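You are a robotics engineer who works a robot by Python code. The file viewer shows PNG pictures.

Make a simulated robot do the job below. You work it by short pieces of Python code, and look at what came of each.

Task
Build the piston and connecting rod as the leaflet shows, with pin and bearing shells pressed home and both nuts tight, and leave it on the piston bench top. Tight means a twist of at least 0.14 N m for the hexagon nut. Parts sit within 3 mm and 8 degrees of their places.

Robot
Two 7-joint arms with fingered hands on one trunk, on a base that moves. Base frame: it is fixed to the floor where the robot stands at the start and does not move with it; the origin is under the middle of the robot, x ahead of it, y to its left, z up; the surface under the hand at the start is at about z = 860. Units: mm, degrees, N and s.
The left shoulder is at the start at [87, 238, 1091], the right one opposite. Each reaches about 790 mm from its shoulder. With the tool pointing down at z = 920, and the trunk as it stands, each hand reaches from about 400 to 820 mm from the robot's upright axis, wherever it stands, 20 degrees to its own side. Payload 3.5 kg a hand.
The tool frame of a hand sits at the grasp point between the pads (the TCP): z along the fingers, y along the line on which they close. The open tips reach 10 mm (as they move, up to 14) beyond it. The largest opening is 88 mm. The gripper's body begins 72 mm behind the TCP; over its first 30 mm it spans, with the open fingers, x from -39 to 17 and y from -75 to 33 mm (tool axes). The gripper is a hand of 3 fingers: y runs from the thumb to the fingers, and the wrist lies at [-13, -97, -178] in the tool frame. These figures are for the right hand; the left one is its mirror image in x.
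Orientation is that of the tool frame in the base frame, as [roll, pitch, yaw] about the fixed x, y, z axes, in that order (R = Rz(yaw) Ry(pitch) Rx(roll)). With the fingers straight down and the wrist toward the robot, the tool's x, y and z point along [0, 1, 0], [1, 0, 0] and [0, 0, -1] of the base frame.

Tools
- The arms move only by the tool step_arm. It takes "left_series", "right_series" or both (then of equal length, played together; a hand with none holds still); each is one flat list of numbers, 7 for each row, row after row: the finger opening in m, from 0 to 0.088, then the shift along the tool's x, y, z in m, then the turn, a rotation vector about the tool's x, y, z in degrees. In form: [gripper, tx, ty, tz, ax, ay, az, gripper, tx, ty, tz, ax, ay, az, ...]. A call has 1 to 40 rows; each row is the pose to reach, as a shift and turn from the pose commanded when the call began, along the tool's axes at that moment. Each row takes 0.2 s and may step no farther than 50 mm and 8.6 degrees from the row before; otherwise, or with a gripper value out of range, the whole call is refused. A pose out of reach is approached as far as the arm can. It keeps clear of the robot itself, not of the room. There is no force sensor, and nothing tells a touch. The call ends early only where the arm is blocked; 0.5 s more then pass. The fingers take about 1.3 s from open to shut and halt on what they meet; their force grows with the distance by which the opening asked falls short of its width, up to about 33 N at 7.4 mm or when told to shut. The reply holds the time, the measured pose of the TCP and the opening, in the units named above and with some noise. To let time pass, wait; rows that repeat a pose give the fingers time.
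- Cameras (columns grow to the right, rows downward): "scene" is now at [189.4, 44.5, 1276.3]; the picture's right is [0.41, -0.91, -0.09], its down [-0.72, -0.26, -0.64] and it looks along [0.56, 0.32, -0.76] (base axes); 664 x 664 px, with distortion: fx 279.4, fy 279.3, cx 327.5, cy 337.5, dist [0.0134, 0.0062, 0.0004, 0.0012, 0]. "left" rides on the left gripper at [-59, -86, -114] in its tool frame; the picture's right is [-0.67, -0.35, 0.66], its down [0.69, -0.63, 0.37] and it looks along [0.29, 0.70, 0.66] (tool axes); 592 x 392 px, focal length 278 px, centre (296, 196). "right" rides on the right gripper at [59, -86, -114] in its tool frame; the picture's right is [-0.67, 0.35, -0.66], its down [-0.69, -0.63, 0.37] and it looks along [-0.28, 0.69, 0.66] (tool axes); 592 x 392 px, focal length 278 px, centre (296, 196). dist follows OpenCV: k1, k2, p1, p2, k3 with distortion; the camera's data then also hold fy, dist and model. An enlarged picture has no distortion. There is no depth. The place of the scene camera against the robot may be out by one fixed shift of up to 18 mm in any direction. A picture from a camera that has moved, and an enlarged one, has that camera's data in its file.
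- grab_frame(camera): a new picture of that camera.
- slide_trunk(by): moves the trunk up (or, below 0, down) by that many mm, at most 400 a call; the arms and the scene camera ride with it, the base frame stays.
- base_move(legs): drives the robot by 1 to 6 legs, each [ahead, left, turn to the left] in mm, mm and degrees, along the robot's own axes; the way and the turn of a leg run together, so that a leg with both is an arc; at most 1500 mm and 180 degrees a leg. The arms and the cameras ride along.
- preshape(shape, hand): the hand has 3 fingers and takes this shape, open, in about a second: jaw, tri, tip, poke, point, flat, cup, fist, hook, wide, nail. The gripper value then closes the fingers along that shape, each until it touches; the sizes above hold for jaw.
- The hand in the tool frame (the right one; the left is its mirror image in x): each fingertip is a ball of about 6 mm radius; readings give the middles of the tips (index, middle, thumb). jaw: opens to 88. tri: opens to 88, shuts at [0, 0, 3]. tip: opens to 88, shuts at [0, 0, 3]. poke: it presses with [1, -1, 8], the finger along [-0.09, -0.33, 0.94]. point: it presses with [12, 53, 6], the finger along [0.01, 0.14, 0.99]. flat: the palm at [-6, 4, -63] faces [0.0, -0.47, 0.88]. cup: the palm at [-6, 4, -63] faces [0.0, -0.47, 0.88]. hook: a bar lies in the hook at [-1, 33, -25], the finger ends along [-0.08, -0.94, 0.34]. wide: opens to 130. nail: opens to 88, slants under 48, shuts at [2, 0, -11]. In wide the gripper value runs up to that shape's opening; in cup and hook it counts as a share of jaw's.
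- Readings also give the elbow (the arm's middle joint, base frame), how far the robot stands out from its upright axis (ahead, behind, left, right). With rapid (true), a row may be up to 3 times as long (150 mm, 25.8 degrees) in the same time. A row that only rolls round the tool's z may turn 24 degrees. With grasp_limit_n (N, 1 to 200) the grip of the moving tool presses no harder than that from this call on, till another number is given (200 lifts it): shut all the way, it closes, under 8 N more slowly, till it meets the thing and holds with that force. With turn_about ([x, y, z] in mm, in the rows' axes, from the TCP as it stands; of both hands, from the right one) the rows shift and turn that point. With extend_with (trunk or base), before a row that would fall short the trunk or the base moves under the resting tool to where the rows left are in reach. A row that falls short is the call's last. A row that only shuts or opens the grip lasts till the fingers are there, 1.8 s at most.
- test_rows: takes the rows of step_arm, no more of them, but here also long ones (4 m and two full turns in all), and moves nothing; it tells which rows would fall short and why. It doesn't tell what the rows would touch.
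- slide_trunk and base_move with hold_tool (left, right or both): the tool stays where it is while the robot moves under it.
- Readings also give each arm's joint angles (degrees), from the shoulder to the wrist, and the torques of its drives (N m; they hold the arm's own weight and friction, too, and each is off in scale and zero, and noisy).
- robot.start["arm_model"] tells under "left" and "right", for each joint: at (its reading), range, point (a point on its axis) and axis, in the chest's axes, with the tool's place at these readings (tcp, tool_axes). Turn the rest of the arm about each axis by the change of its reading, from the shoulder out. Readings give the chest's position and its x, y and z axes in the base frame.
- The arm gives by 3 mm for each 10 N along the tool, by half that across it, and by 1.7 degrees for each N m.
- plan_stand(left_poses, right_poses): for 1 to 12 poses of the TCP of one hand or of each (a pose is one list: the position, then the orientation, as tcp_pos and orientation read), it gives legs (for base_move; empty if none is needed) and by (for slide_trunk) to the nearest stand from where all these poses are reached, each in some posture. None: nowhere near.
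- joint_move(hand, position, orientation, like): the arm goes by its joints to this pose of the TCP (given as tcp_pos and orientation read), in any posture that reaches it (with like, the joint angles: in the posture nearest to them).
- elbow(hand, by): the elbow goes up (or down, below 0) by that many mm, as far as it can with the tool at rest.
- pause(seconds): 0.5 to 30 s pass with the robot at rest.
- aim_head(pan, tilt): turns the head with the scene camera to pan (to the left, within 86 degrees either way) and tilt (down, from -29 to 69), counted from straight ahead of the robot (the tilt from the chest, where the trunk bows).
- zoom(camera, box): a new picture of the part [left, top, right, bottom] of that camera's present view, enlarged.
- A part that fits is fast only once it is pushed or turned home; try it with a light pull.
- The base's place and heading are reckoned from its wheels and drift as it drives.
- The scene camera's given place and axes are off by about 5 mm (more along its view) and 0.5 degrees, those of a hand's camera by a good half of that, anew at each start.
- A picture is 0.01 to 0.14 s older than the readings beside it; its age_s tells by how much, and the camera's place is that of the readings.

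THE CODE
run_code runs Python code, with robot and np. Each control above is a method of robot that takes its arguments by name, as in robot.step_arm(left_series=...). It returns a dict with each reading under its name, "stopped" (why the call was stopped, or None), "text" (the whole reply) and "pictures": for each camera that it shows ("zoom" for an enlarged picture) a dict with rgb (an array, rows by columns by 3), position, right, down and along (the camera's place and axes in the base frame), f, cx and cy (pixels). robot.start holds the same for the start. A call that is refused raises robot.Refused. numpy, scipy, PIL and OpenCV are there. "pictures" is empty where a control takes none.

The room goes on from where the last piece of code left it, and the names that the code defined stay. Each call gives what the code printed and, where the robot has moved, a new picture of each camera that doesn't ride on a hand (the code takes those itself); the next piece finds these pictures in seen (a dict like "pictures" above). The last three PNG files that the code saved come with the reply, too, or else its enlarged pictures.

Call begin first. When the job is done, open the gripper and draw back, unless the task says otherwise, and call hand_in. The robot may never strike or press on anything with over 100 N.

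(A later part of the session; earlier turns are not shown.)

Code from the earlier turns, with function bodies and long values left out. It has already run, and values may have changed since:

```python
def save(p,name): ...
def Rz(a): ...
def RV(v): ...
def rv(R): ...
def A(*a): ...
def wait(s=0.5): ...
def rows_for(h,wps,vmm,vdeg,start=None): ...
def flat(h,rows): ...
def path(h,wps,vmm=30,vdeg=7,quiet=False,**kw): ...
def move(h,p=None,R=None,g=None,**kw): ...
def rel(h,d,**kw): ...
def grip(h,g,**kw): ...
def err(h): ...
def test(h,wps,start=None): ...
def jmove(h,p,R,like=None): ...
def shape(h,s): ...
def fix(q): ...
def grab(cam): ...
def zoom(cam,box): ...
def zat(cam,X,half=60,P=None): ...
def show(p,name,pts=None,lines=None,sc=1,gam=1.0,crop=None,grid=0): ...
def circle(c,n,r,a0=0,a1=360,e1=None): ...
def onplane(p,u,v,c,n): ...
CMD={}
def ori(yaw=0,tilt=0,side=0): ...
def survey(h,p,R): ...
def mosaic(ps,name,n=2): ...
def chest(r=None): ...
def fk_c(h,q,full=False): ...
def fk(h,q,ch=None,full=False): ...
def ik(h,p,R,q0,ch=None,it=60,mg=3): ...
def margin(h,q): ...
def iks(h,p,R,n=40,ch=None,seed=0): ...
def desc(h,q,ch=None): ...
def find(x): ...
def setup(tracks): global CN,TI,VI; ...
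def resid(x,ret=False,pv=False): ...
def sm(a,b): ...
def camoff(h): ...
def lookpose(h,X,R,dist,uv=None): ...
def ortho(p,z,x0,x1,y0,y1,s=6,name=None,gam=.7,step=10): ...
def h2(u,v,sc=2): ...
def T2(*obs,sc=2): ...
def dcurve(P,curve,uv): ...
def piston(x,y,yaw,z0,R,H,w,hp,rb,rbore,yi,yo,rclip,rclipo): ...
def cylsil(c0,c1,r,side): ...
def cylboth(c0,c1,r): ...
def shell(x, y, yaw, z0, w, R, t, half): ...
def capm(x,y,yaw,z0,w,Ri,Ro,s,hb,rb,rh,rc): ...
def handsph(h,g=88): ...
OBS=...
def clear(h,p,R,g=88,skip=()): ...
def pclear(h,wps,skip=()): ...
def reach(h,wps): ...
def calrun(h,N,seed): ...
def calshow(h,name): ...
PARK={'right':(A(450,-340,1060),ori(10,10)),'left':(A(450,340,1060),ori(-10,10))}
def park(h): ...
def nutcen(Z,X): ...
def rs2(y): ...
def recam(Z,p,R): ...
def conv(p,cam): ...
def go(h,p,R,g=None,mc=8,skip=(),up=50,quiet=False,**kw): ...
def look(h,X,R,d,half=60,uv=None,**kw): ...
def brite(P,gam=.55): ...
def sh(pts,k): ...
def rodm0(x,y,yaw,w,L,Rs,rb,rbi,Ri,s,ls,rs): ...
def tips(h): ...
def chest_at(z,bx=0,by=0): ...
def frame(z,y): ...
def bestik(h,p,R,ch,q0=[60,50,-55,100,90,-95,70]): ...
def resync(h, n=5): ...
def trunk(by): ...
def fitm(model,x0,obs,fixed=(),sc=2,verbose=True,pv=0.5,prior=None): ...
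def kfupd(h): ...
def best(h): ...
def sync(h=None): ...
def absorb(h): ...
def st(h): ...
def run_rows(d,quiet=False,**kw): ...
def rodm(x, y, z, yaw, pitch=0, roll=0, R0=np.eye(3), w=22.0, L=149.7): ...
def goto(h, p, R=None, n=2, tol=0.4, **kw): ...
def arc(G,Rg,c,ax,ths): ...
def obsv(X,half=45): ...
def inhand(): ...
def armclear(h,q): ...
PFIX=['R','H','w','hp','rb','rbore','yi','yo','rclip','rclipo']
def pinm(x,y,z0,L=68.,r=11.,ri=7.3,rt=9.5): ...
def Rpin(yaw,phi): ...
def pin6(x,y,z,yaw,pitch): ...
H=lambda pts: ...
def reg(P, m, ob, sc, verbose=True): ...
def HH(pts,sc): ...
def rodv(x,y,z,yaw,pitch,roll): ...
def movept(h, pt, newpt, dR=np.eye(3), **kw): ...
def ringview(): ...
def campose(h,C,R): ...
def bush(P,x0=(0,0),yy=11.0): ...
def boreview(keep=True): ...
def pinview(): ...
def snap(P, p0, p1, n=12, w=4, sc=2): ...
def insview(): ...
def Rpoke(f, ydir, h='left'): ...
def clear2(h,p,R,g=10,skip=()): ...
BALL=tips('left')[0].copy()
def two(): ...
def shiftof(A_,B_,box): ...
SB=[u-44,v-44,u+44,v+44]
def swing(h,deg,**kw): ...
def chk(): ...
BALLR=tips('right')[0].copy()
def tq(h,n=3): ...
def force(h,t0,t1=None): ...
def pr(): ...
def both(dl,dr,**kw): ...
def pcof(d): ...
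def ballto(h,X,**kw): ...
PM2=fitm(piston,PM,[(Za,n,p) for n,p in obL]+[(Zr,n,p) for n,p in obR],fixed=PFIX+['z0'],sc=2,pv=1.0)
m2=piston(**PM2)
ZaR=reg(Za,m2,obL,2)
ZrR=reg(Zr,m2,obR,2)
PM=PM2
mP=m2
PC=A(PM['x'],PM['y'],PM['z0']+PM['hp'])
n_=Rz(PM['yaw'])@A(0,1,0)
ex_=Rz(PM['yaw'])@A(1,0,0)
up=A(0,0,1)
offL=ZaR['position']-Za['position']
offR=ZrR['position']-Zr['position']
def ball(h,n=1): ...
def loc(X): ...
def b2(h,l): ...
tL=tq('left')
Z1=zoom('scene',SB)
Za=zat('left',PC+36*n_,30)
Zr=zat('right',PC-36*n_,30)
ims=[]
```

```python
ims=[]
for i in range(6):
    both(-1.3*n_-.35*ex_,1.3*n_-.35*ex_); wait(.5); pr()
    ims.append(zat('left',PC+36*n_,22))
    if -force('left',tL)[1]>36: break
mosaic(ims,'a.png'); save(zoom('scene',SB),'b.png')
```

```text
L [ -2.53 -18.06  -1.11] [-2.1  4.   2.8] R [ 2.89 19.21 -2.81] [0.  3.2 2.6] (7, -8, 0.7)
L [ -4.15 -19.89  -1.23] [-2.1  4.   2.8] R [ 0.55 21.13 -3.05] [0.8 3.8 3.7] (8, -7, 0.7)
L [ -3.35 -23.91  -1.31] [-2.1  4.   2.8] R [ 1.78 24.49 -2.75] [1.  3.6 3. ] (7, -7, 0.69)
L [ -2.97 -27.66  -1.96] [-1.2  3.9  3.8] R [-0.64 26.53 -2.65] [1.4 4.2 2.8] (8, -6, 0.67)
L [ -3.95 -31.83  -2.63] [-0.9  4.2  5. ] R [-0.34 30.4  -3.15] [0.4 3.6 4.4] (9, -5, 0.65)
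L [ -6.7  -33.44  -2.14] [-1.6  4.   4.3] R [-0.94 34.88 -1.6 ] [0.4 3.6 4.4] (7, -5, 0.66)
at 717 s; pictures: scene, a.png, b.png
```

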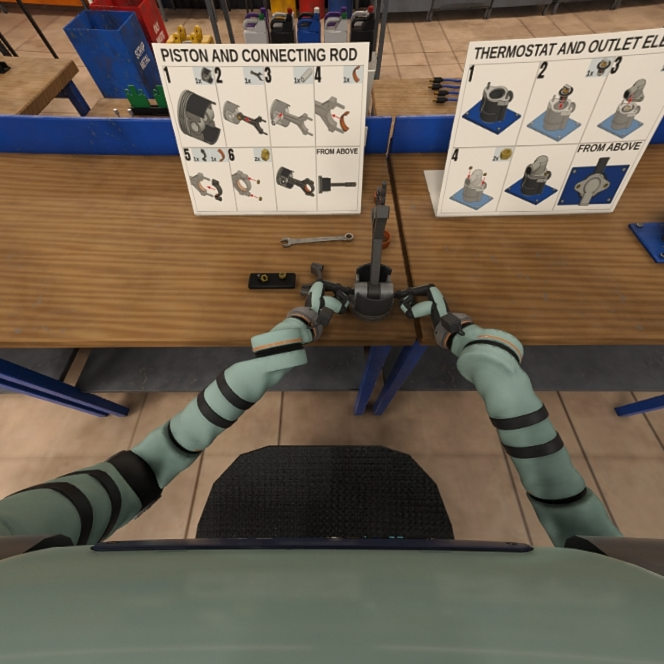

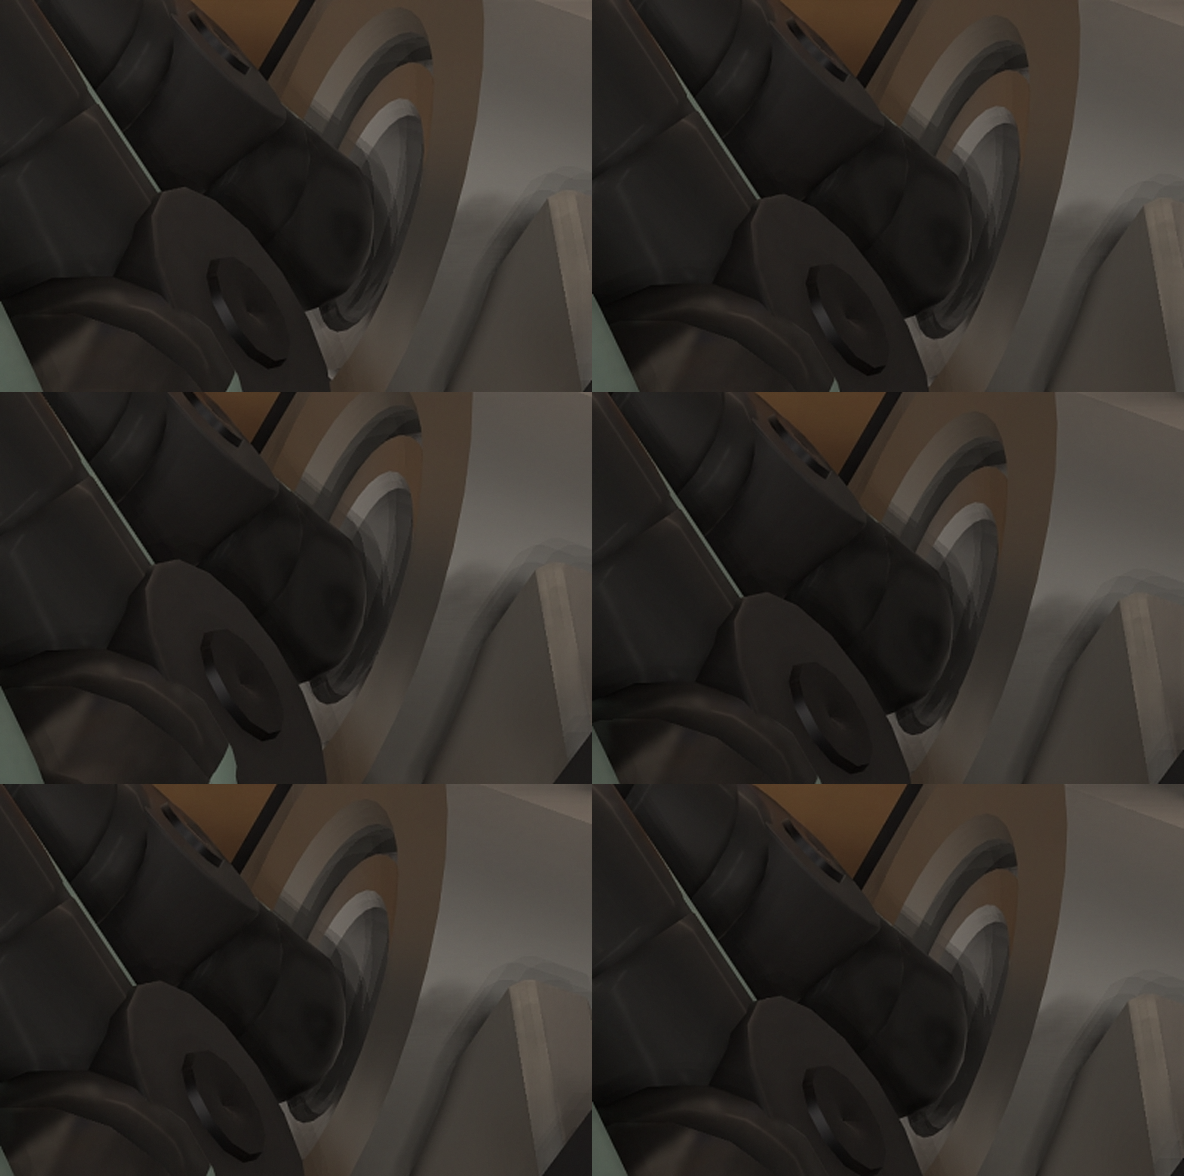

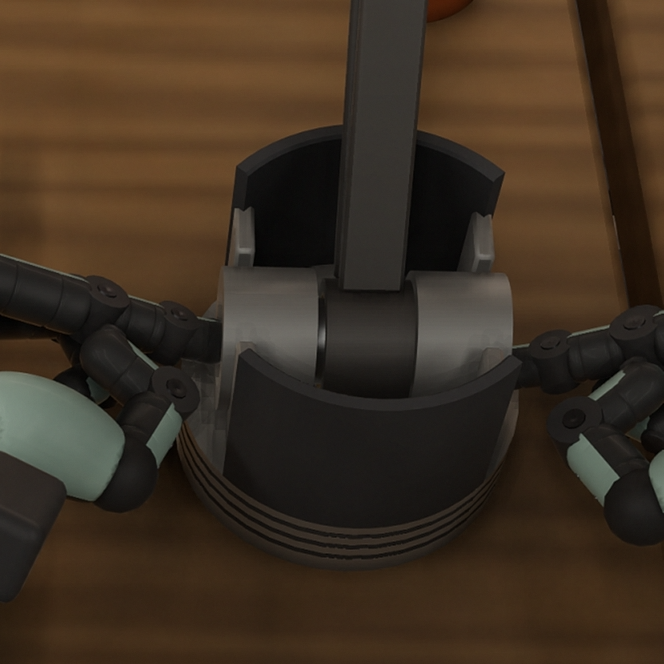

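```python
for i in range(2):
    both(-1.3*n_-.1*ex_,1.3*n_-.1*ex_); wait(.5); pr()
wait(2); pr(); Zp=zat('left',PC+36*n_,22)
for i in range(9):
    both(2*n_+.25*ex_,-2*n_+.25*ex_); wait(.5); pr()
Za=zat('left',PC+36*n_,22); Zr=zat('right',PC-36*n_,22); mosaic([Zp,Za,Zr],'a.png'); save(zoom('scene',SB),'b.png')
print(loc(ball('left')),loc(ball('right')))
```

```text
L [ -5.59 -37.39  -2.72] [-0.5  4.   3. ] R [-0.15 38.24 -2.16] [1.4 3.5 3. ] (7, -5, 0.66)
L [ -5.7  -41.8   -2.82] [-1.2  3.9  2.7] R [-0.84 41.   -2.44] [1.4 3.5 3. ] (8, -4, 0.64)
L [-12.12 -43.02  -4.74] [-0.3  6.1  4.1] R [ 4.32 38.98  1.6 ] [ 2.5 -1.3  2. ] (1, 3, 0.59)
L [  1.13 -33.88   2.41] [ -3.8 -12.6  -3.4] R [ 0.28 35.12 -0.96] [ 0.1 10.9  5.3] (36, 21, 0.46)
L [ -3.23 -16.04  -7.01] [ 0.3 14.4  6. ] R [ 2.55 15.    4.08] [  4.5 -12.7  -3.5] (-94, 40, 0.38)
L [-11.12 -21.89  -5.45] [-1.3  3.6  4.3] R [10.35 17.71 -3.7 ] [  4.4 -11.4  -2.1] (-25, 1, 0.43)
L [ 3.3  -8.12  0.9 ] [ -4.2 -12.5  -3.2] R [  2.63  14.82 -20.18] [-1.4 17.2  5.8] (29, -16, 0.44)
L [  8.33 -15.57  -5.44] [-3.  -5.2  1.6] R [ -8.23  17.45 -10.66] [ 2.1 10.1  5. ] (18, -21, 0.61)
L [-6.66 -8.38  4.  ] [-0.9  4.6  3.9] R [ 4.24  8.68 -3.89] [ 3.  -9.4 -1.6] (6, -5, 0.51)
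L [-3.59 -8.37  4.98] [-3.5 -3.9  0.5] R [  7.59  11.51 -11.71] [2.  0.3 3. ] (16, -4, 0.89)
L [ 3.67 -5.63 -0.86] [-2.7 -1.9  2.3] R [ 4.3   5.72 -8.46] [1.5 0.8 2.3] (13, -10, 0.84)
L [ 0.04  0.21 -0.03] [-1.8  0.4  2. ] R [ 2.05  2.42 -0.36] [1.7 2.3 3. ] (11, -6, 0.88)
[-0.55 36.8  -4.35] [ -0.32 -43.25 -10.04]
at 739 s; pictures: scene, a.png, b.png
```

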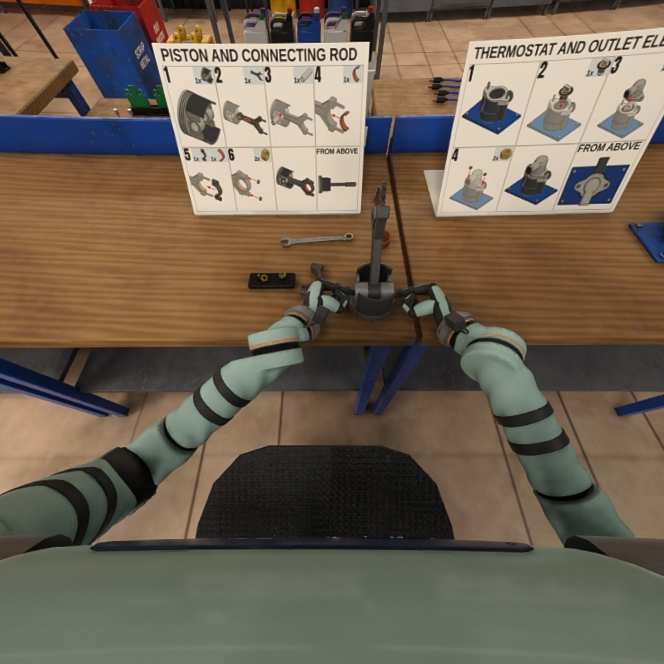

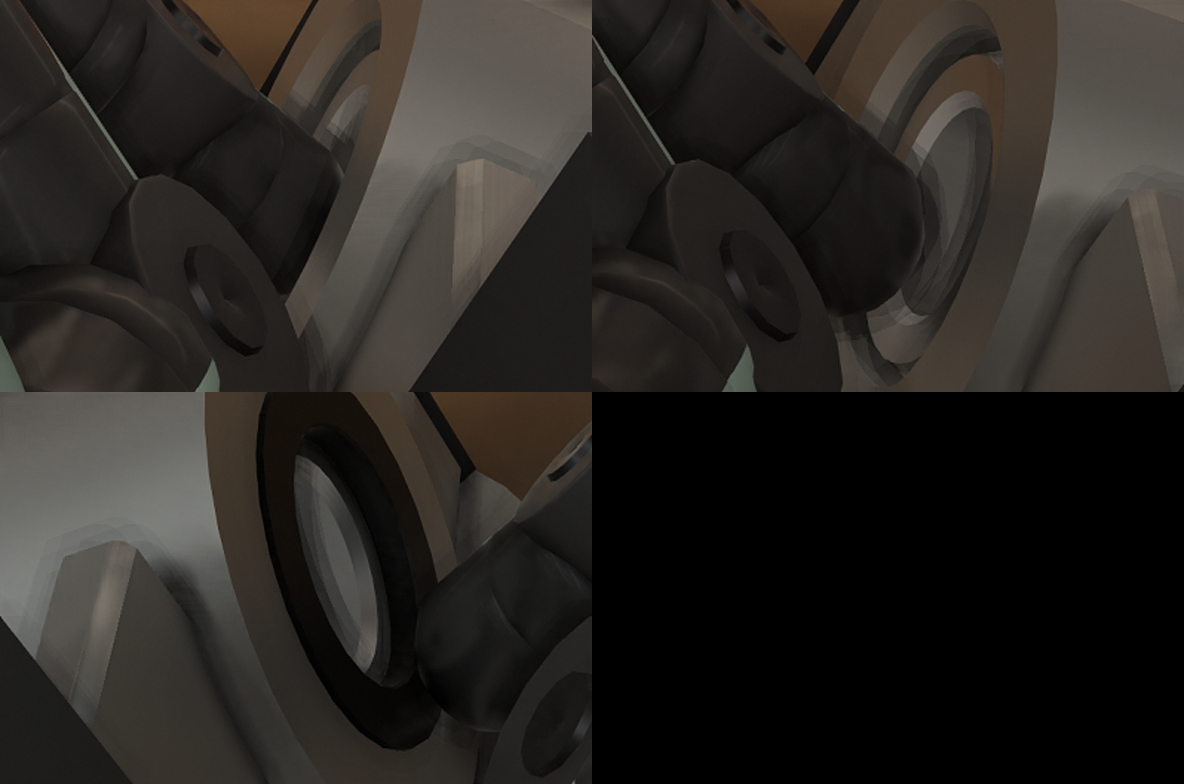

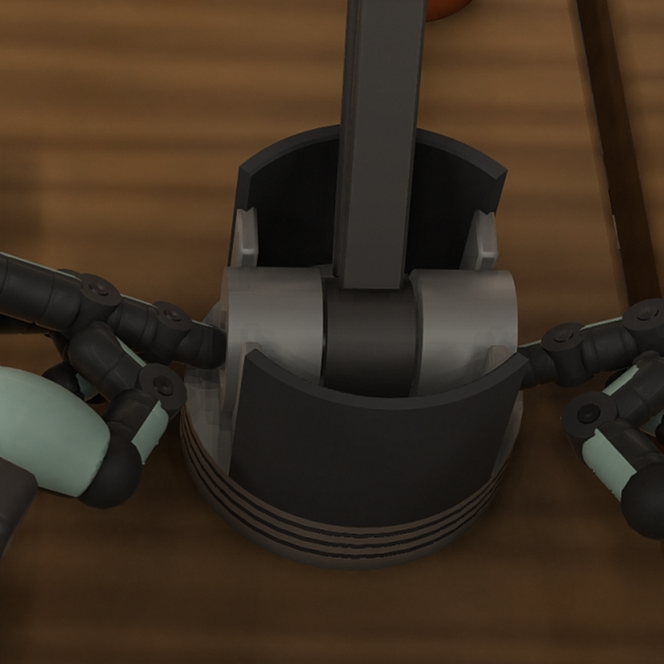

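```python
both(14*n_,-10*n_); wait(.5)
rel('left',A(0,0,19),quiet=True); rel('right',A(0,0,10),quiet=True); wait(.6)
Za=zat('left',PC+36*n_,30); Zr=zat('right',PC-36*n_,30); show(Za,'a.png',sc=2,gam=.7); show(Zr,'b.png',sc=2,gam=.7)
```

```text
at 744 s; pictures: scene, a.png, b.png
```

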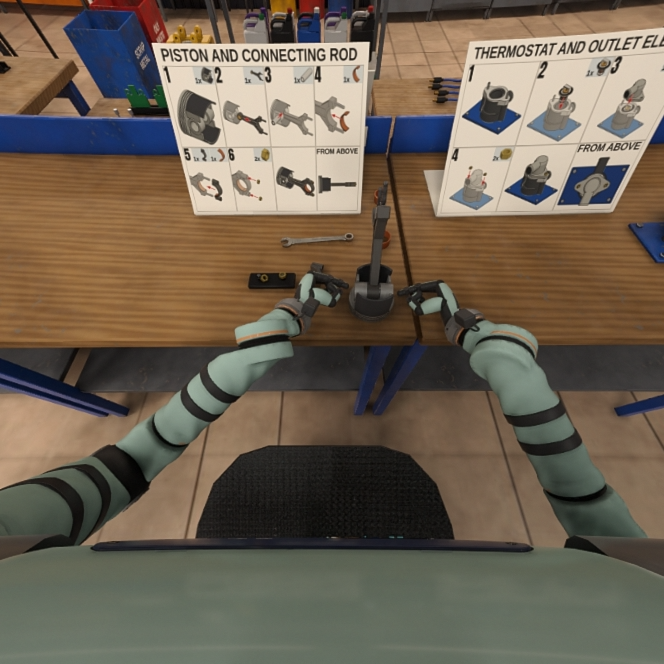

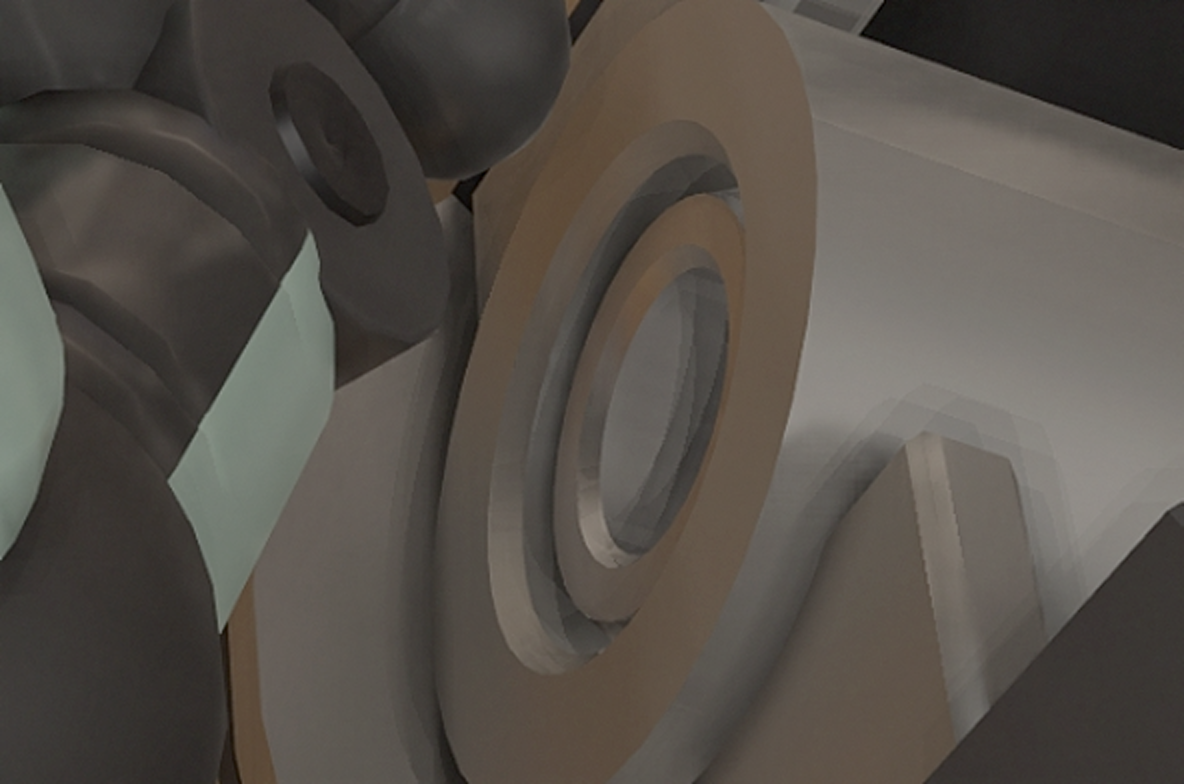

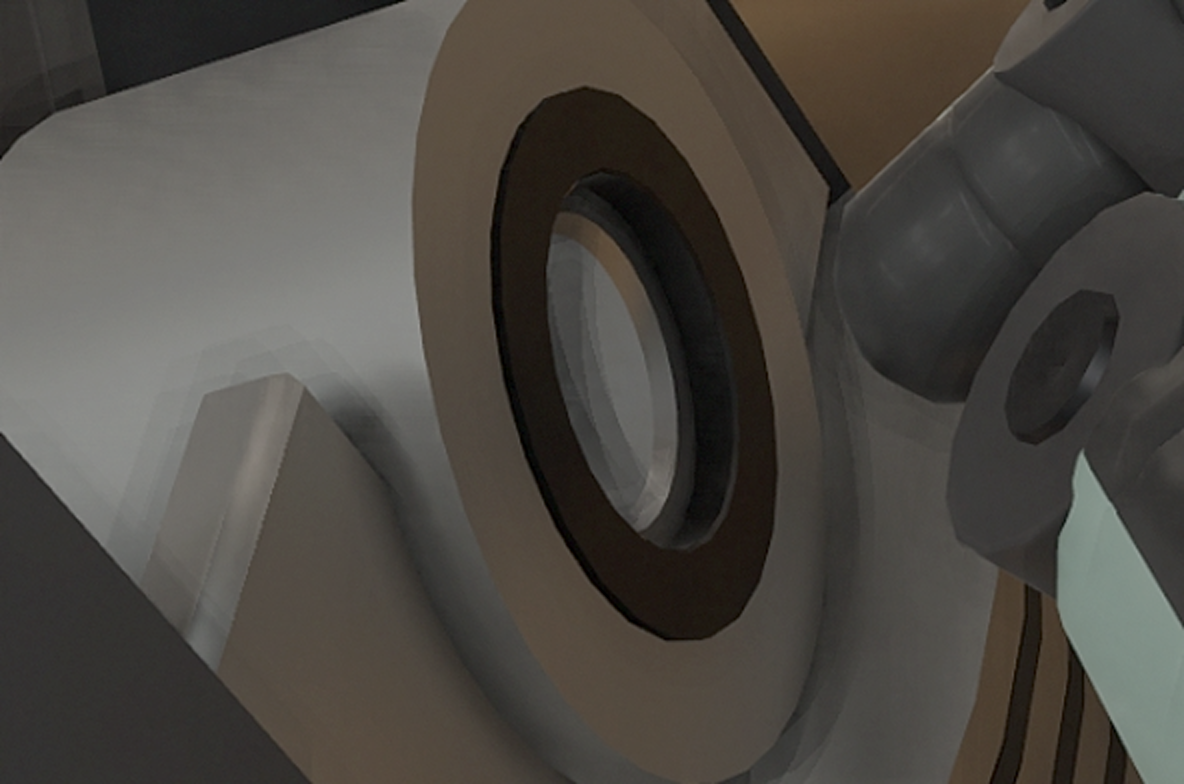

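```python
obL=[('Lo',[(816,200),(800,70),(436,620),(750,550),(640,55),(470,375)]),('Lob',[(490,550),(550,674),(685,120),(540,340),(745,250)])]
obR=[('Ro',[(413,200),(430,370),(700,783),(825,520),(500,620),(440,40),(740,170)])]
PM=fitm(piston,PM,[(Za,n,p) for n,p in obL]+[(Zr,n,p) for n,p in obR],fixed=PFIX+['z0'],sc=2,pv=1.0)
def setP():
    global mP,PC,n_,ex_
    mP=piston(**PM); PC=A(PM['x'],PM['y'],PM['z0']+PM['hp']); n_=Rz(PM['yaw'])@A(0,1,0); ex_=Rz(PM['yaw'])@A(1,0,0); OBS['piston']=('cyl',PM['x'],PM['y'],45,931.5)
setP()
ZaR=reg(Za,mP,obL,2); ZrR=reg(Zr,mP,obR,2); offL=ZaR['position']-Za['position']; offR=ZrR['position']-Zr['position']
b2('left',(0,43.5,15.5)); b2('right',(0,-43,1.5))
tL=tq('left'); tR=tq('right'); Z1=zoom('scene',SB); ims=[zat('left',PC+36*n_,22)]
for dl,dr in [(1.5,2),(1,1.5),(1,1.5),(1,1),(1,1)]:
    both(-dl*n_,dr*n_); wait(.5); pr(); ims.append(zat('left',PC+36*n_,22))
mosaic(ims,'a.png'); save(zat('right',PC-36*n_,22),'b.png')
```

```text
x=464.33(0.80), y=-219.60(0.77), yaw=-4.40(0.28)
rms [('Lo', 0.16), ('Lob', 0.28), ('Ro', 0.21)] views [[0.1, -0.5, 0.7], [-0.1, 0.5, -1.0]]
reg left [ 0.15 -0.53  0.69] 0.22
reg right [-0.26  0.42 -0.9 ] 0.22
left [ 0.3  43.13 15.47]
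right [  0.12 -43.36   1.14]
L [-0.36  0.29  0.22] [-1.8  0.4  2. ] R [ 0.09 -0.11 -0.2 ] [2.5 0.3 2.1] (0, 0, 0.99)
L [-0.26 -0.01  0.17] [-2.1 -0.2  2.9] R [ 0.77  0.41 -0.38] [2.5 0.3 2.1] (1, 0, 0.96)
L [-0.33 -0.98 -0.05] [-1.7  1.   3. ] R [-0.92  1.47  0.06] [1.7 0.6 2.6] (2, 0, 0.97)
L [ 0.56 -4.85 -1.19] [-1.6  0.5  2.7] R [2.08 4.25 0.91] [ 1.8 -0.3  2.2] (1, 0, 0.96)
L [ 1.46 -6.2  -0.62] [-2.1  0.9  3.3] R [-0.37  3.66  0.12] [ 1.9 -0.5  2.8] (1, 1, 0.95)
at 756 s; pictures: scene, a.png, b.png
```

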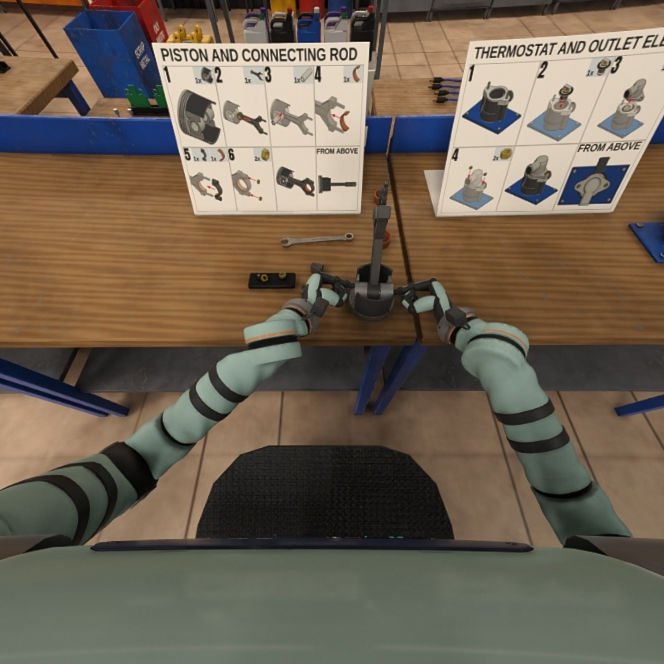

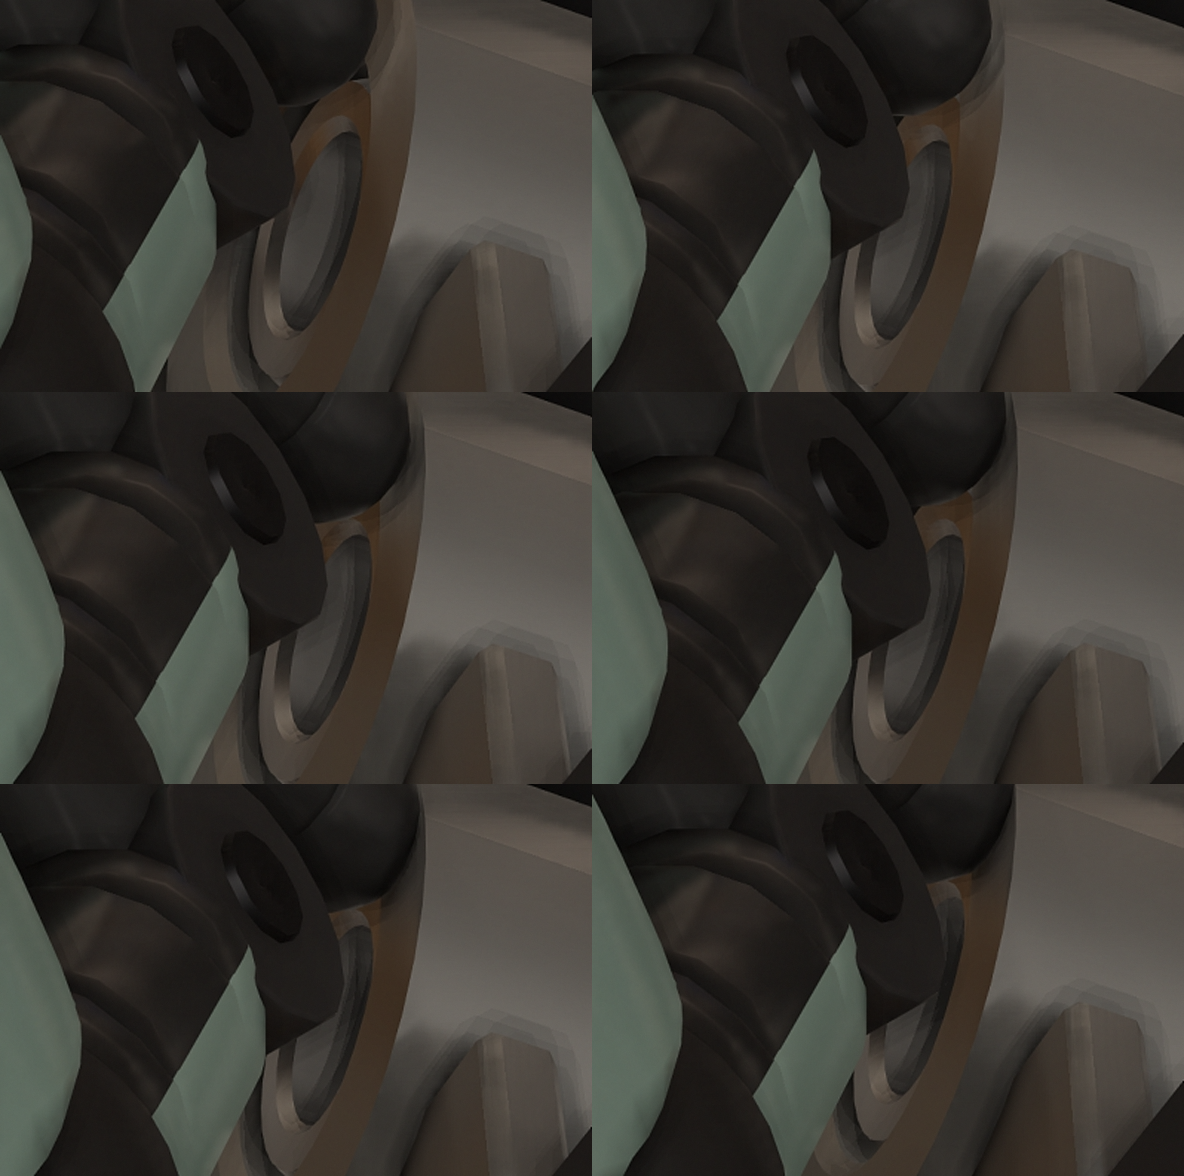

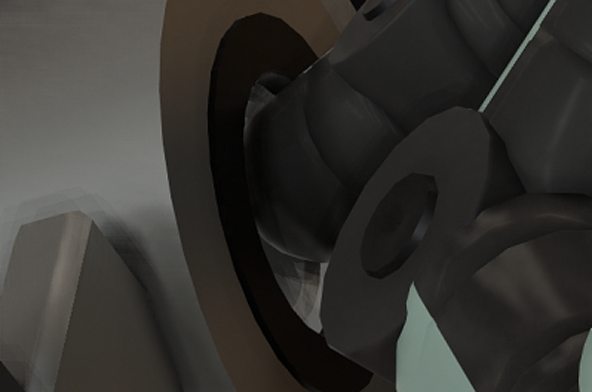

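```python
ims=[zat('left',PC+36*n_-6*up,22)]
for dl,dr in [(.8,.8),(.8,.8),(.8,.8)]:
    both(-dl*n_,dr*n_); wait(.5); pr(); ims.append(zat('left',PC+36*n_-6*up,22))
mosaic(ims,'a.png'); save(zat('right',PC-36*n_,22),'b.png')
```

```text
L [ 1.12 -5.34  0.58] [-2.  -0.1  2. ] R [ 4.03  4.84 -1.29] [1.7 0.3 1.8] (7, 0, 0.95)
L [ 3.37 -6.69 -1.67] [-1.7  2.1  2.7] R [ 3.23  4.07 -1.1 ] [1.2 1.2 2.4] (8, -2, 0.97)
L [ 1.11 -5.6  -0.05] [-1.2  4.2  3.6] R [ 3.    4.99 -1.54] [0.9 1.7 3. ] (9, -5, 0.95)
at 760 s; pictures: scene, a.png, b.png
```

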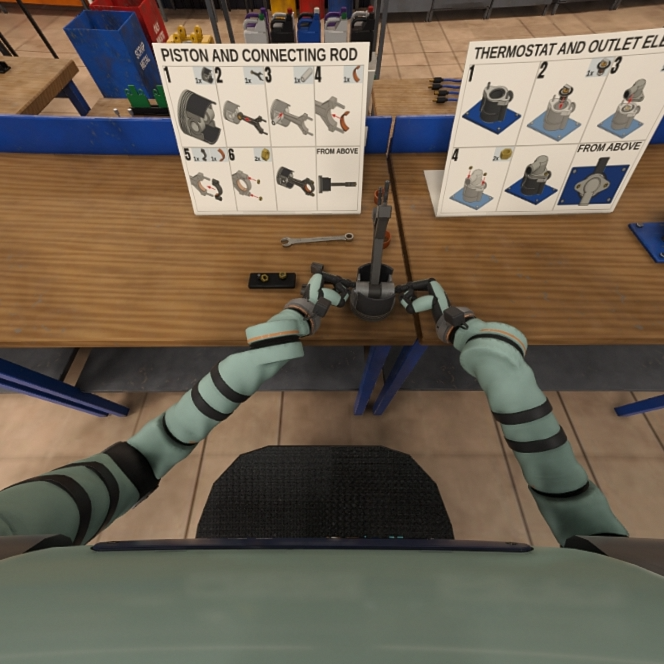

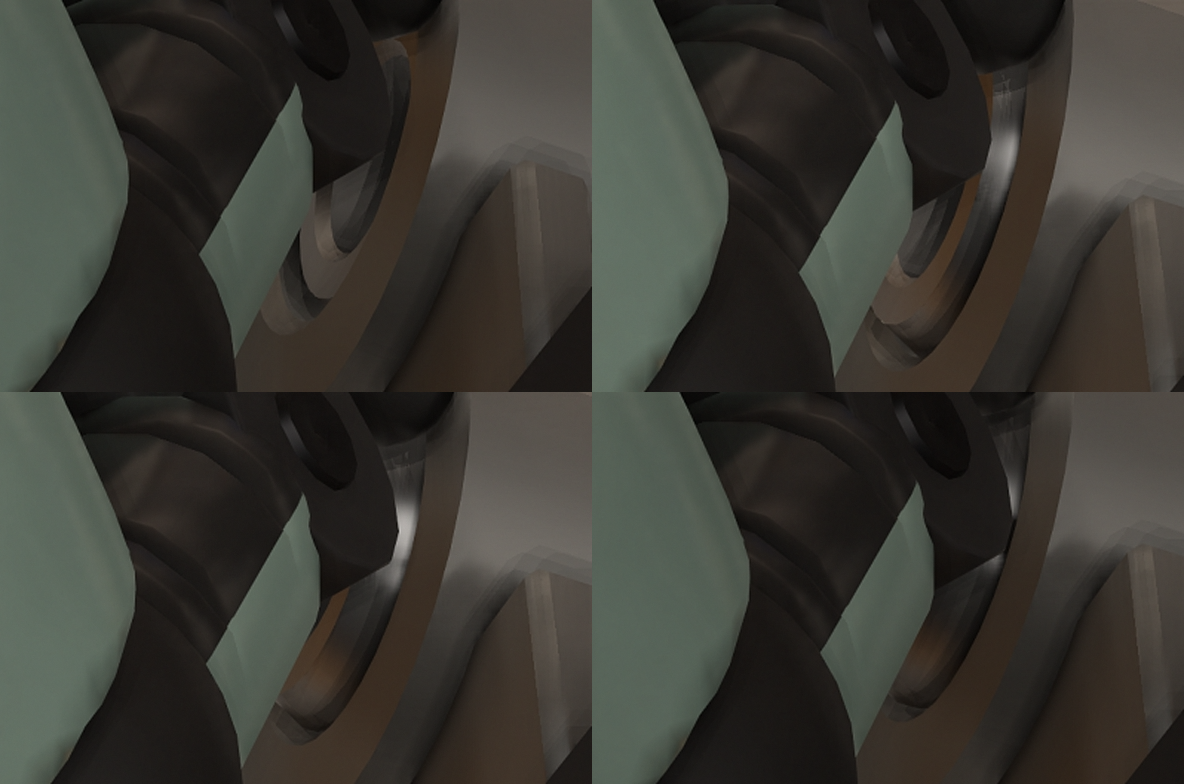

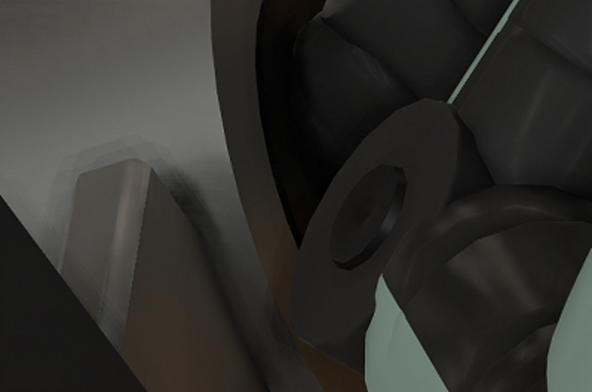

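```python
for i in range(2): both(1.5*n_,-1.5*n_); wait(.5)
both(13*n_,-14*n_); wait(.6)
Za=zat('left',PC+36*n_,36); Zr=zat('right',PC-36*n_,36); show(Za,'a.png',sc=2,gam=.7); show(Zr,'b.png',sc=2,gam=.7)
```

```text
at 767 s; pictures: scene, a.png, b.png
```

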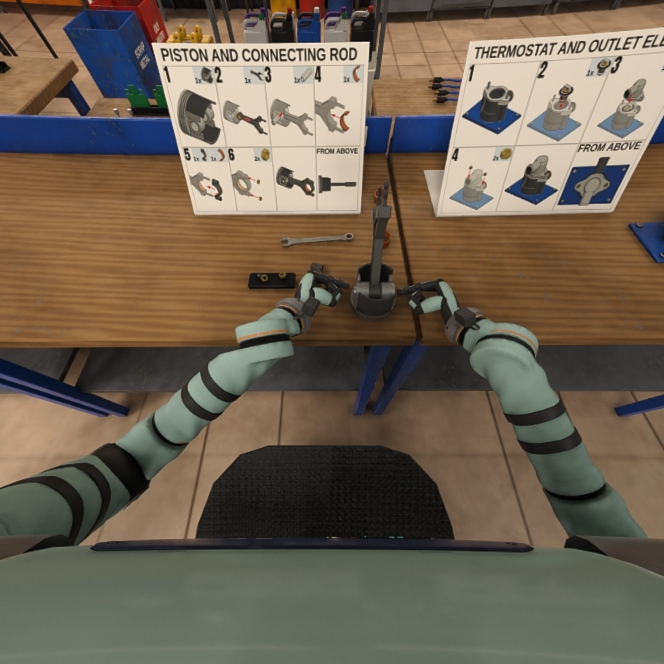

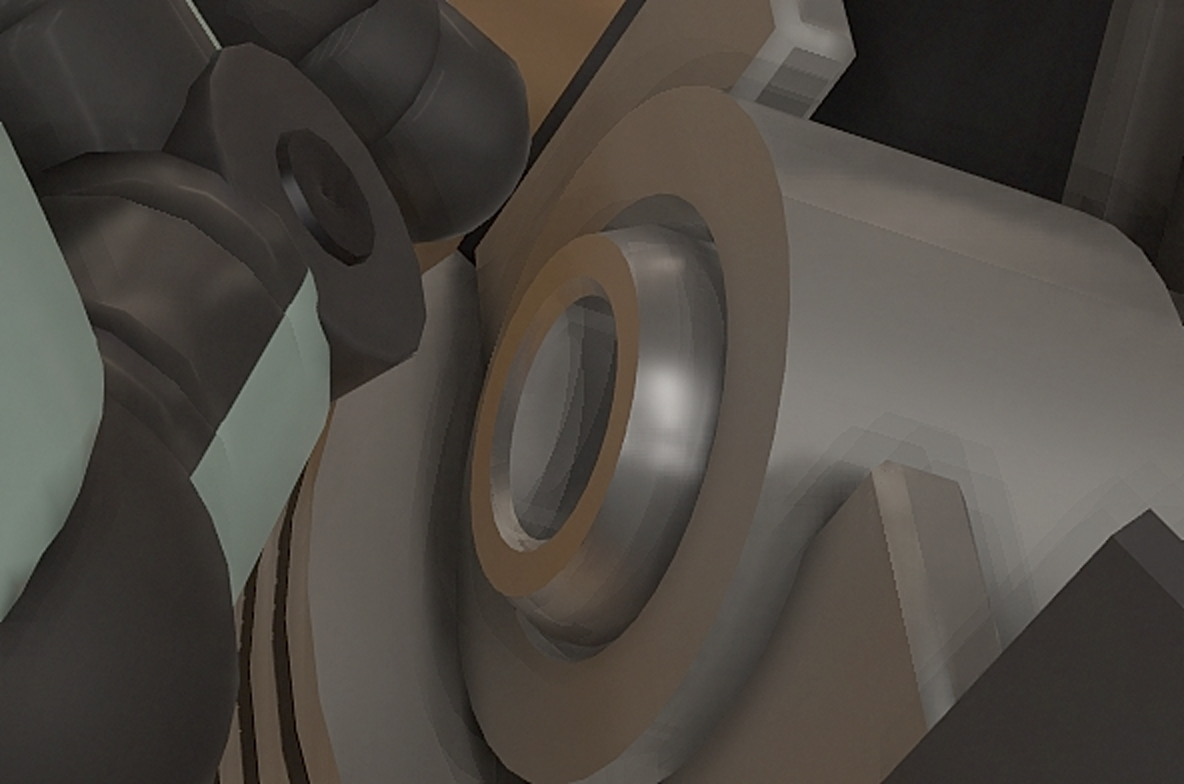

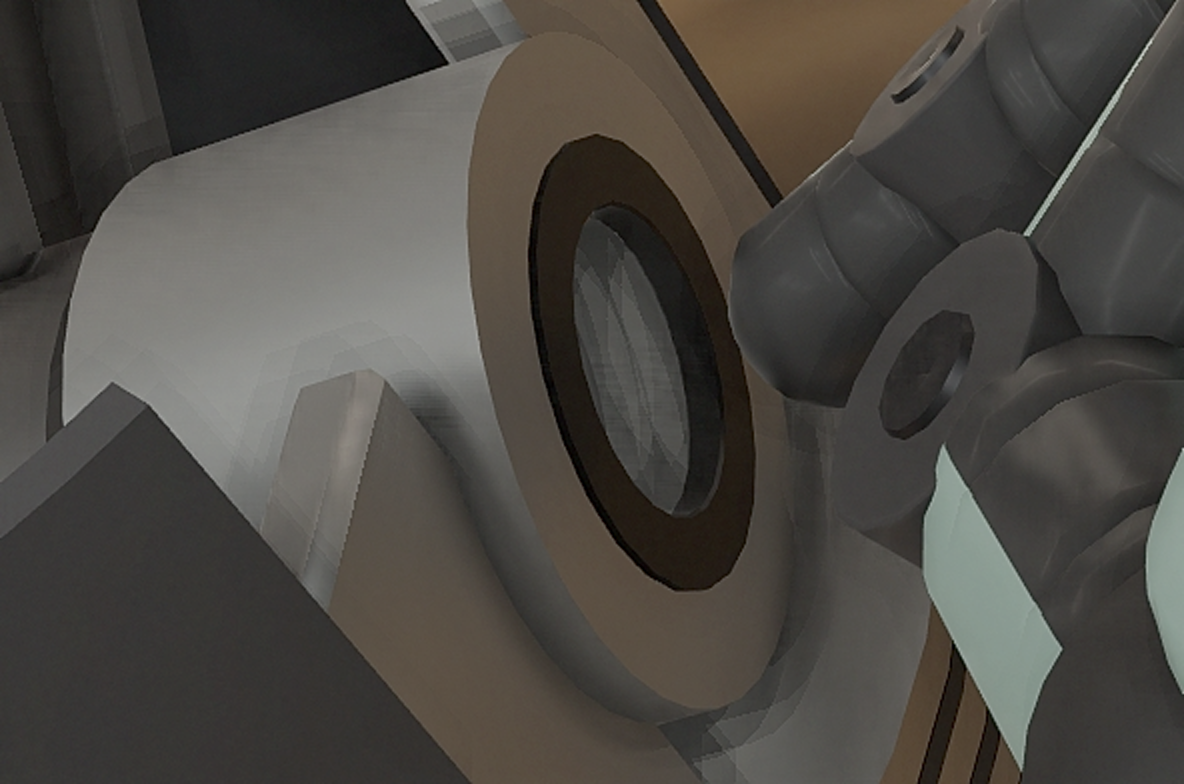

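```python
obL=[('Lo',[(790,280),(700,86),(462,630),(690,650),(765,135),(600,150),(560,783)]),('Li',[(1150,265)]),('k0',[(1114,535)])]
obR=[('Ro',[(468,200),(550,32),(700,709),(785,600),(520,490),(600,650),(650,100)]),('Ri',[(64,350),(105,210)]),('k3',[(148,404)])]
PM=fitm(piston,PM,[(Za,n,p) for n,p in obL]+[(Zr,n,p) for n,p in obR],fixed=PFIX+['z0'],sc=2,pv=1.0); setP()
ZaR=reg(Za,mP,obL,2); ZrR=reg(Zr,mP,obR,2); offL=ZaR['position']-Za['position']; offR=ZrR['position']-Zr['position']
b2('left',(0,54,-4)); b2('right',(0,-50,-11)); b2('left',(0,47.5,-4)); b2('right',(0,-43,-11))
tL=tq('left'); tR=tq('right'); Z1=zoom('scene',SB); ims=[]
for dl,dr in [(1.5,1.5),(2,1),(2,1),(2,1),(1.5,1),(1.5,1.5),(1.5,1.5),(1.5,1.5),(1.5,1.5),(1.5,1.5),(1.3,1.3),(1.3,1.3)]:
    both(-dl*n_-.15*ex_,dr*n_-.15*ex_); wait(.5); pr()
    if -force('left',tL)[1]>19: break
Zp=zat('left',PC+36*n_,22)
for i in range(8):
    both(2*n_+.15*ex_,-2*n_+.15*ex_); wait(.5)
pr(); both(12*n_,-12*n_); wait(.6)
Za=zat('left',PC+36*n_,36); Zr=zat('right',PC-36*n_,36); mosaic([Zp,Za,Zr],'a.png')
```

```text
x=464.02(0.75), y=-221.56(0.81), yaw=-2.65(0.22)
rms [('Lo', 0.17), ('Li', 0.18), ('k0', 0.11), ('Ro', 0.18), ('Ri', 0.05), ('k3', 0.13)] views [[-0.2, -1.0, 0.3], [0.2, 1.0, -0.9]]
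reg left [-0.23 -1.04  0.31] 0.16
reg right [ 0.11  0.98 -0.81] 0.16
left [-0.09 53.97 -3.91]
right [  0.05 -49.98 -11.15]
left [-0.38 47.72 -3.65]
right [  0.26 -42.96 -10.75]
L [-0.25  0.21  0.23] [-1.7 -0.9  2.6] R [ 1.96  1.74 -0.72] [ 2.3 -0.1  3. ] (-1, 0, 0.98)
L [ 1.61 -1.67 -0.38] [-2.   1.1  3.8] R [ 0.85  0.96 -0.35] [ 2.3 -0.1  3. ] (-3, -1, 0.94)
L [-1.03 -0.42  0.27] [-2.   1.1  3.8] R [-0.39  0.87  0.12] [2.1 0.  3. ] (-4, 0, 0.85)
L [-0.87 -0.03  0.3 ] [-2.1  0.8  3.1] R [ 1.35  1.72 -0.29] [ 1.6 -0.1  3.3] (-6, 2, 0.73)
L [-0.19 -3.68  0.45] [-2.2  1.5  2.1] R [-0.43  2.58  1.7 ] [ 2.  -0.4  2.6] (-5, 3, 0.72)
L [-1.96 -6.47  3.  ] [-2.8 -1.8  1.1] R [ 3.89 10.04 -2.45] [0.1 3.2 3.3] (-1, 3, 0.74)
L [-3.04 -8.46  4.02] [-3.  -6.6 -1.1] R [ 0.17 12.22 -1.51] [0.7 4.  4.6] (4, 10, 0.72)
L [ -2.62 -12.98   3.79] [-2.9 -5.7 -1.5] R [ 0.04 17.37 -1.61] [0.7 4.  4.6] (2, 10, 0.72)
L [  2.71 -14.21   3.34] [ -1.6 -13.8  -4.7] R [-0.24 16.97 -2.42] [0.7 2.4 3.1] (7, 31, 0.41)
L [  4.3  -23.15  -1.55] [-2.8 -6.4 -2.2] R [-2.96 20.39 -0.48] [1.1 4.6 4.5] (-7, -2, 0.69)
L [-0.24  0.36  0.24] [-1.5 -0.8  2. ] R [-0.4  -0.38  0.11] [ 2.4 -0.2  3. ] (-10, 12, 0.92)
at 810 s; pictures: scene, a.png
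```

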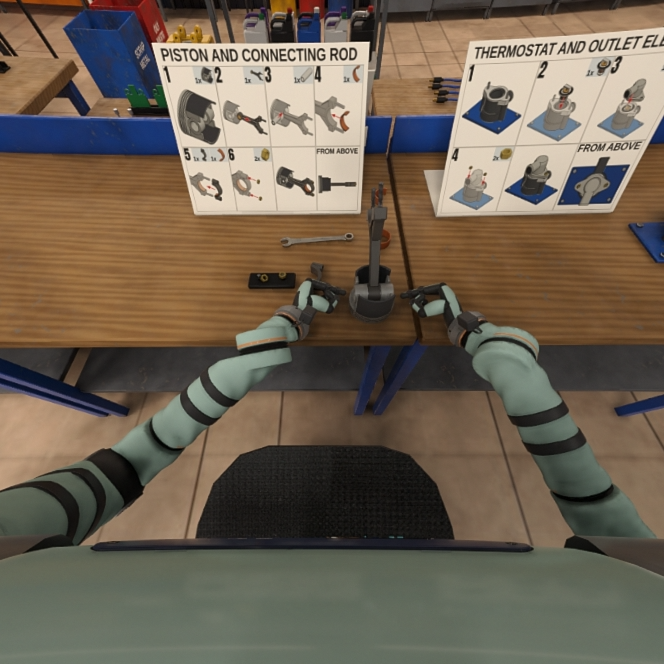

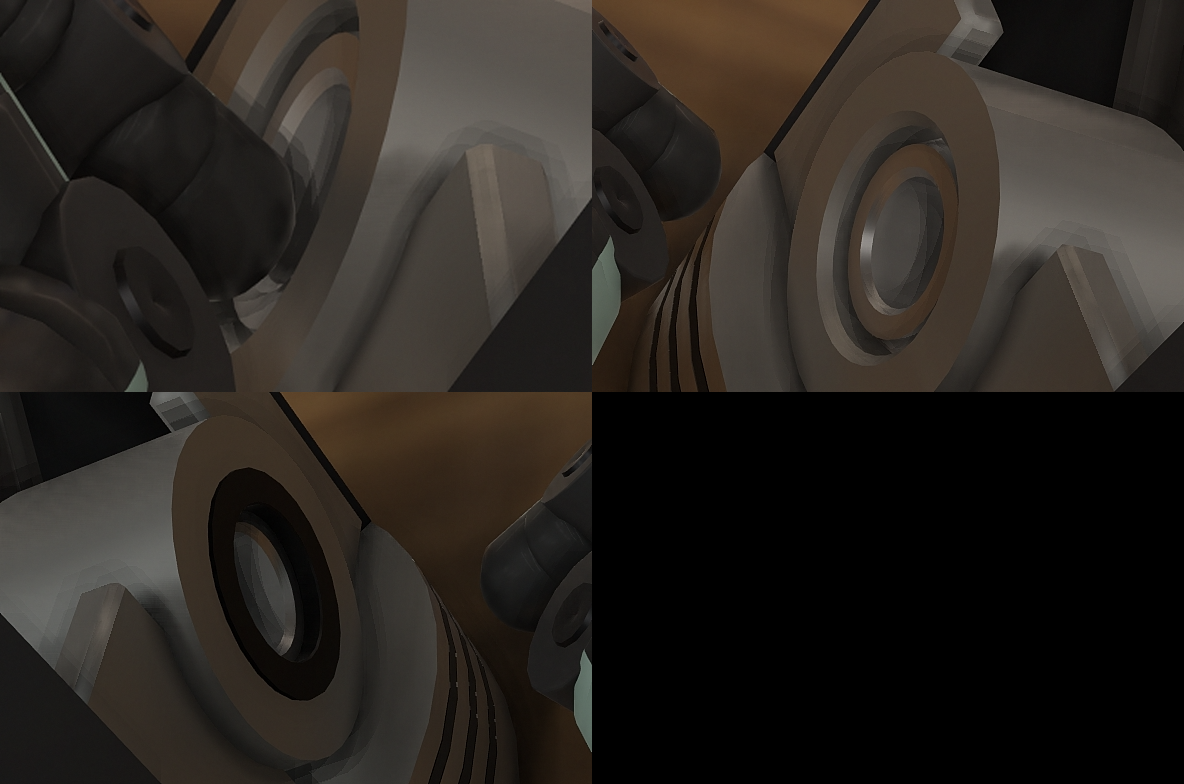

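```python
PM['x']-=3.0; PM['y']+=2.5; setP()
print(PARK); print(handsph('right',60).round(0).tolist())
SPH={}
def rodsph(th,cap=False):
    d=RV(n_*th)@up; t=RV(n_*th)@ex_; o=[]
    for l in range(30,120,10): o.append((*(PC+l*d),15))
    B=PC+150*d
    for a in range(-90,91,20): o.append((*(B+28*(-np.cos(np.radians(a))*d+np.sin(np.radians(a))*t)),12))
    for s in (-1,1):
        for l in (-15,-5): o.append((*(B+s*36*t+l*d),14))
        for l in (5,13,21,29,33): o.append((*(B+s*36*t+l*d),5 if not cap or l>25 else 11))
    if cap:
        for a in range(-90,91,20): o.append((*(B+28*(np.cos(np.radians(a))*d+np.sin(np.radians(a))*t)),12))
    return np.array(o)
SPH['rod']=rodsph(39)
_clear0=clear
def clear(h,p,R,g=88,skip=()):
    c=_clear0(h,p,R,g,skip); S=handsph(h,g); X=p+S[:,:3]@R.T
    for k,O in SPH.items():
        if k in skip: continue
        d=(np.linalg.norm(X[:,None]-O[None,:,:3],axis=2)-S[:,3][:,None]-O[None,:,3]).min()
        if d<c[0]: c=(round(float(d),1),k)
    return c
path('left',[(CMD['left'][0]+20*n_+A(0,0,20),None,None),(CMD['left'][0]+50*n_+A(-10,0,110),None,None)],quiet=True)
path('right',[(CMD['right'][0]-20*n_+A(0,0,20),None,None),(CMD['right'][0]-70*n_+A(0,0,100),None,None)],quiet=True)
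shape('left','tip'); shape('right','tip'); st('left'); st('right'); print(tips('left'),tips('right'))
S=grab('scene'); Z=zat('scene',A(600,-240,920),130); show(Z,'a.png',pts=list(SPH['rod'][:,:3])+[A(642,-254,869),A(810,-265,869)],sc=1.5)
```

```text
{'right': (array([ 450., -340., 1060.]), array([[-0.17,  0.97, -0.17],
       [ 0.98,  0.17, -0.03],
       [ 0.  , -0.17, -0.98]])), 'left': (array([ 450.,  340., 1060.]), array([[ 0.17,  0.97, -0.17],
       [ 0.98, -0.17,  0.03],
       [ 0.  , -0.17, -0.98]]))}
[[5.0, 36.0, 2.0, 8.0], [-9.0, 36.0, 3.0, 8.0], [0.0, -36.0, 1.0, 8.0], [5.0, 39.0, -15.0, 10.0], [-10.0, 39.0, -15.0, 10.0], [0.0, -36.0, -18.0, 10.0], [7.0, 40.0, -38.0, 12.0], [-12.0, 40.0, -38.0, 12.0], [0.0, -32.0, -40.0, 14.0], [5.0, 35.0, -60.0, 14.0], [-14.0, 35.0, -60.0, 14.0], [-3.0, -40.0, -62.0, 18.0], [-22.0, -55.0, -90.0, 20.0], [0.0, -55.0, -90.0, 20.0], [-22.0, -20.0, -90.0, 20.0], [0.0, -20.0, -90.0, 20.0], [-22.0, 12.0, -90.0, 20.0], [0.0, 12.0, -90.0, 20.0], [-13.0, -97.0, -178.0, 48.0], [-13.0, -79.0, -154.0, 48.0], [-13.0, -61.0, -130.0, 48.0], [-13.0, -43.0, -106.0, 48.0], [65.0, -100.0, -130.0, 32.0], [35.0, -80.0, -135.0, 22.0]]
left p [ 456.9  -109.82 1004.73] z [ 0.32 -0.87 -0.37] y [ 0.94  0.35 -0.02] open 82.3 err [-0.3  -0.59  2.22] filt [ 0.02 -0.08  2.35] [ 0.11  0.06 -0.11] q [24, 26, -32, 132, 26, -72, 125]
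right p [ 456.2  -353.84  988.51] z [ 0.36  0.86 -0.37] y [ 0.92 -0.4  -0.02] open 79.1 err [-1.18  0.24 -1.46] filt [-1.02  0.14 -1.15] [ 0.02 -0.13  0.01] q [0, 44, 2, 130, 61, -47, 90]
[[  0.3  45.5   2.3]
 [  8.3  -2.3 -38.9]
 [  0.  -50.4   0.7]] [[  0.2  45.9   4. ]
 [ -8.2  -3.  -38.6]
 [  0.1 -45.8   1.8]]
at 816 s; pictures: scene, a.png
```

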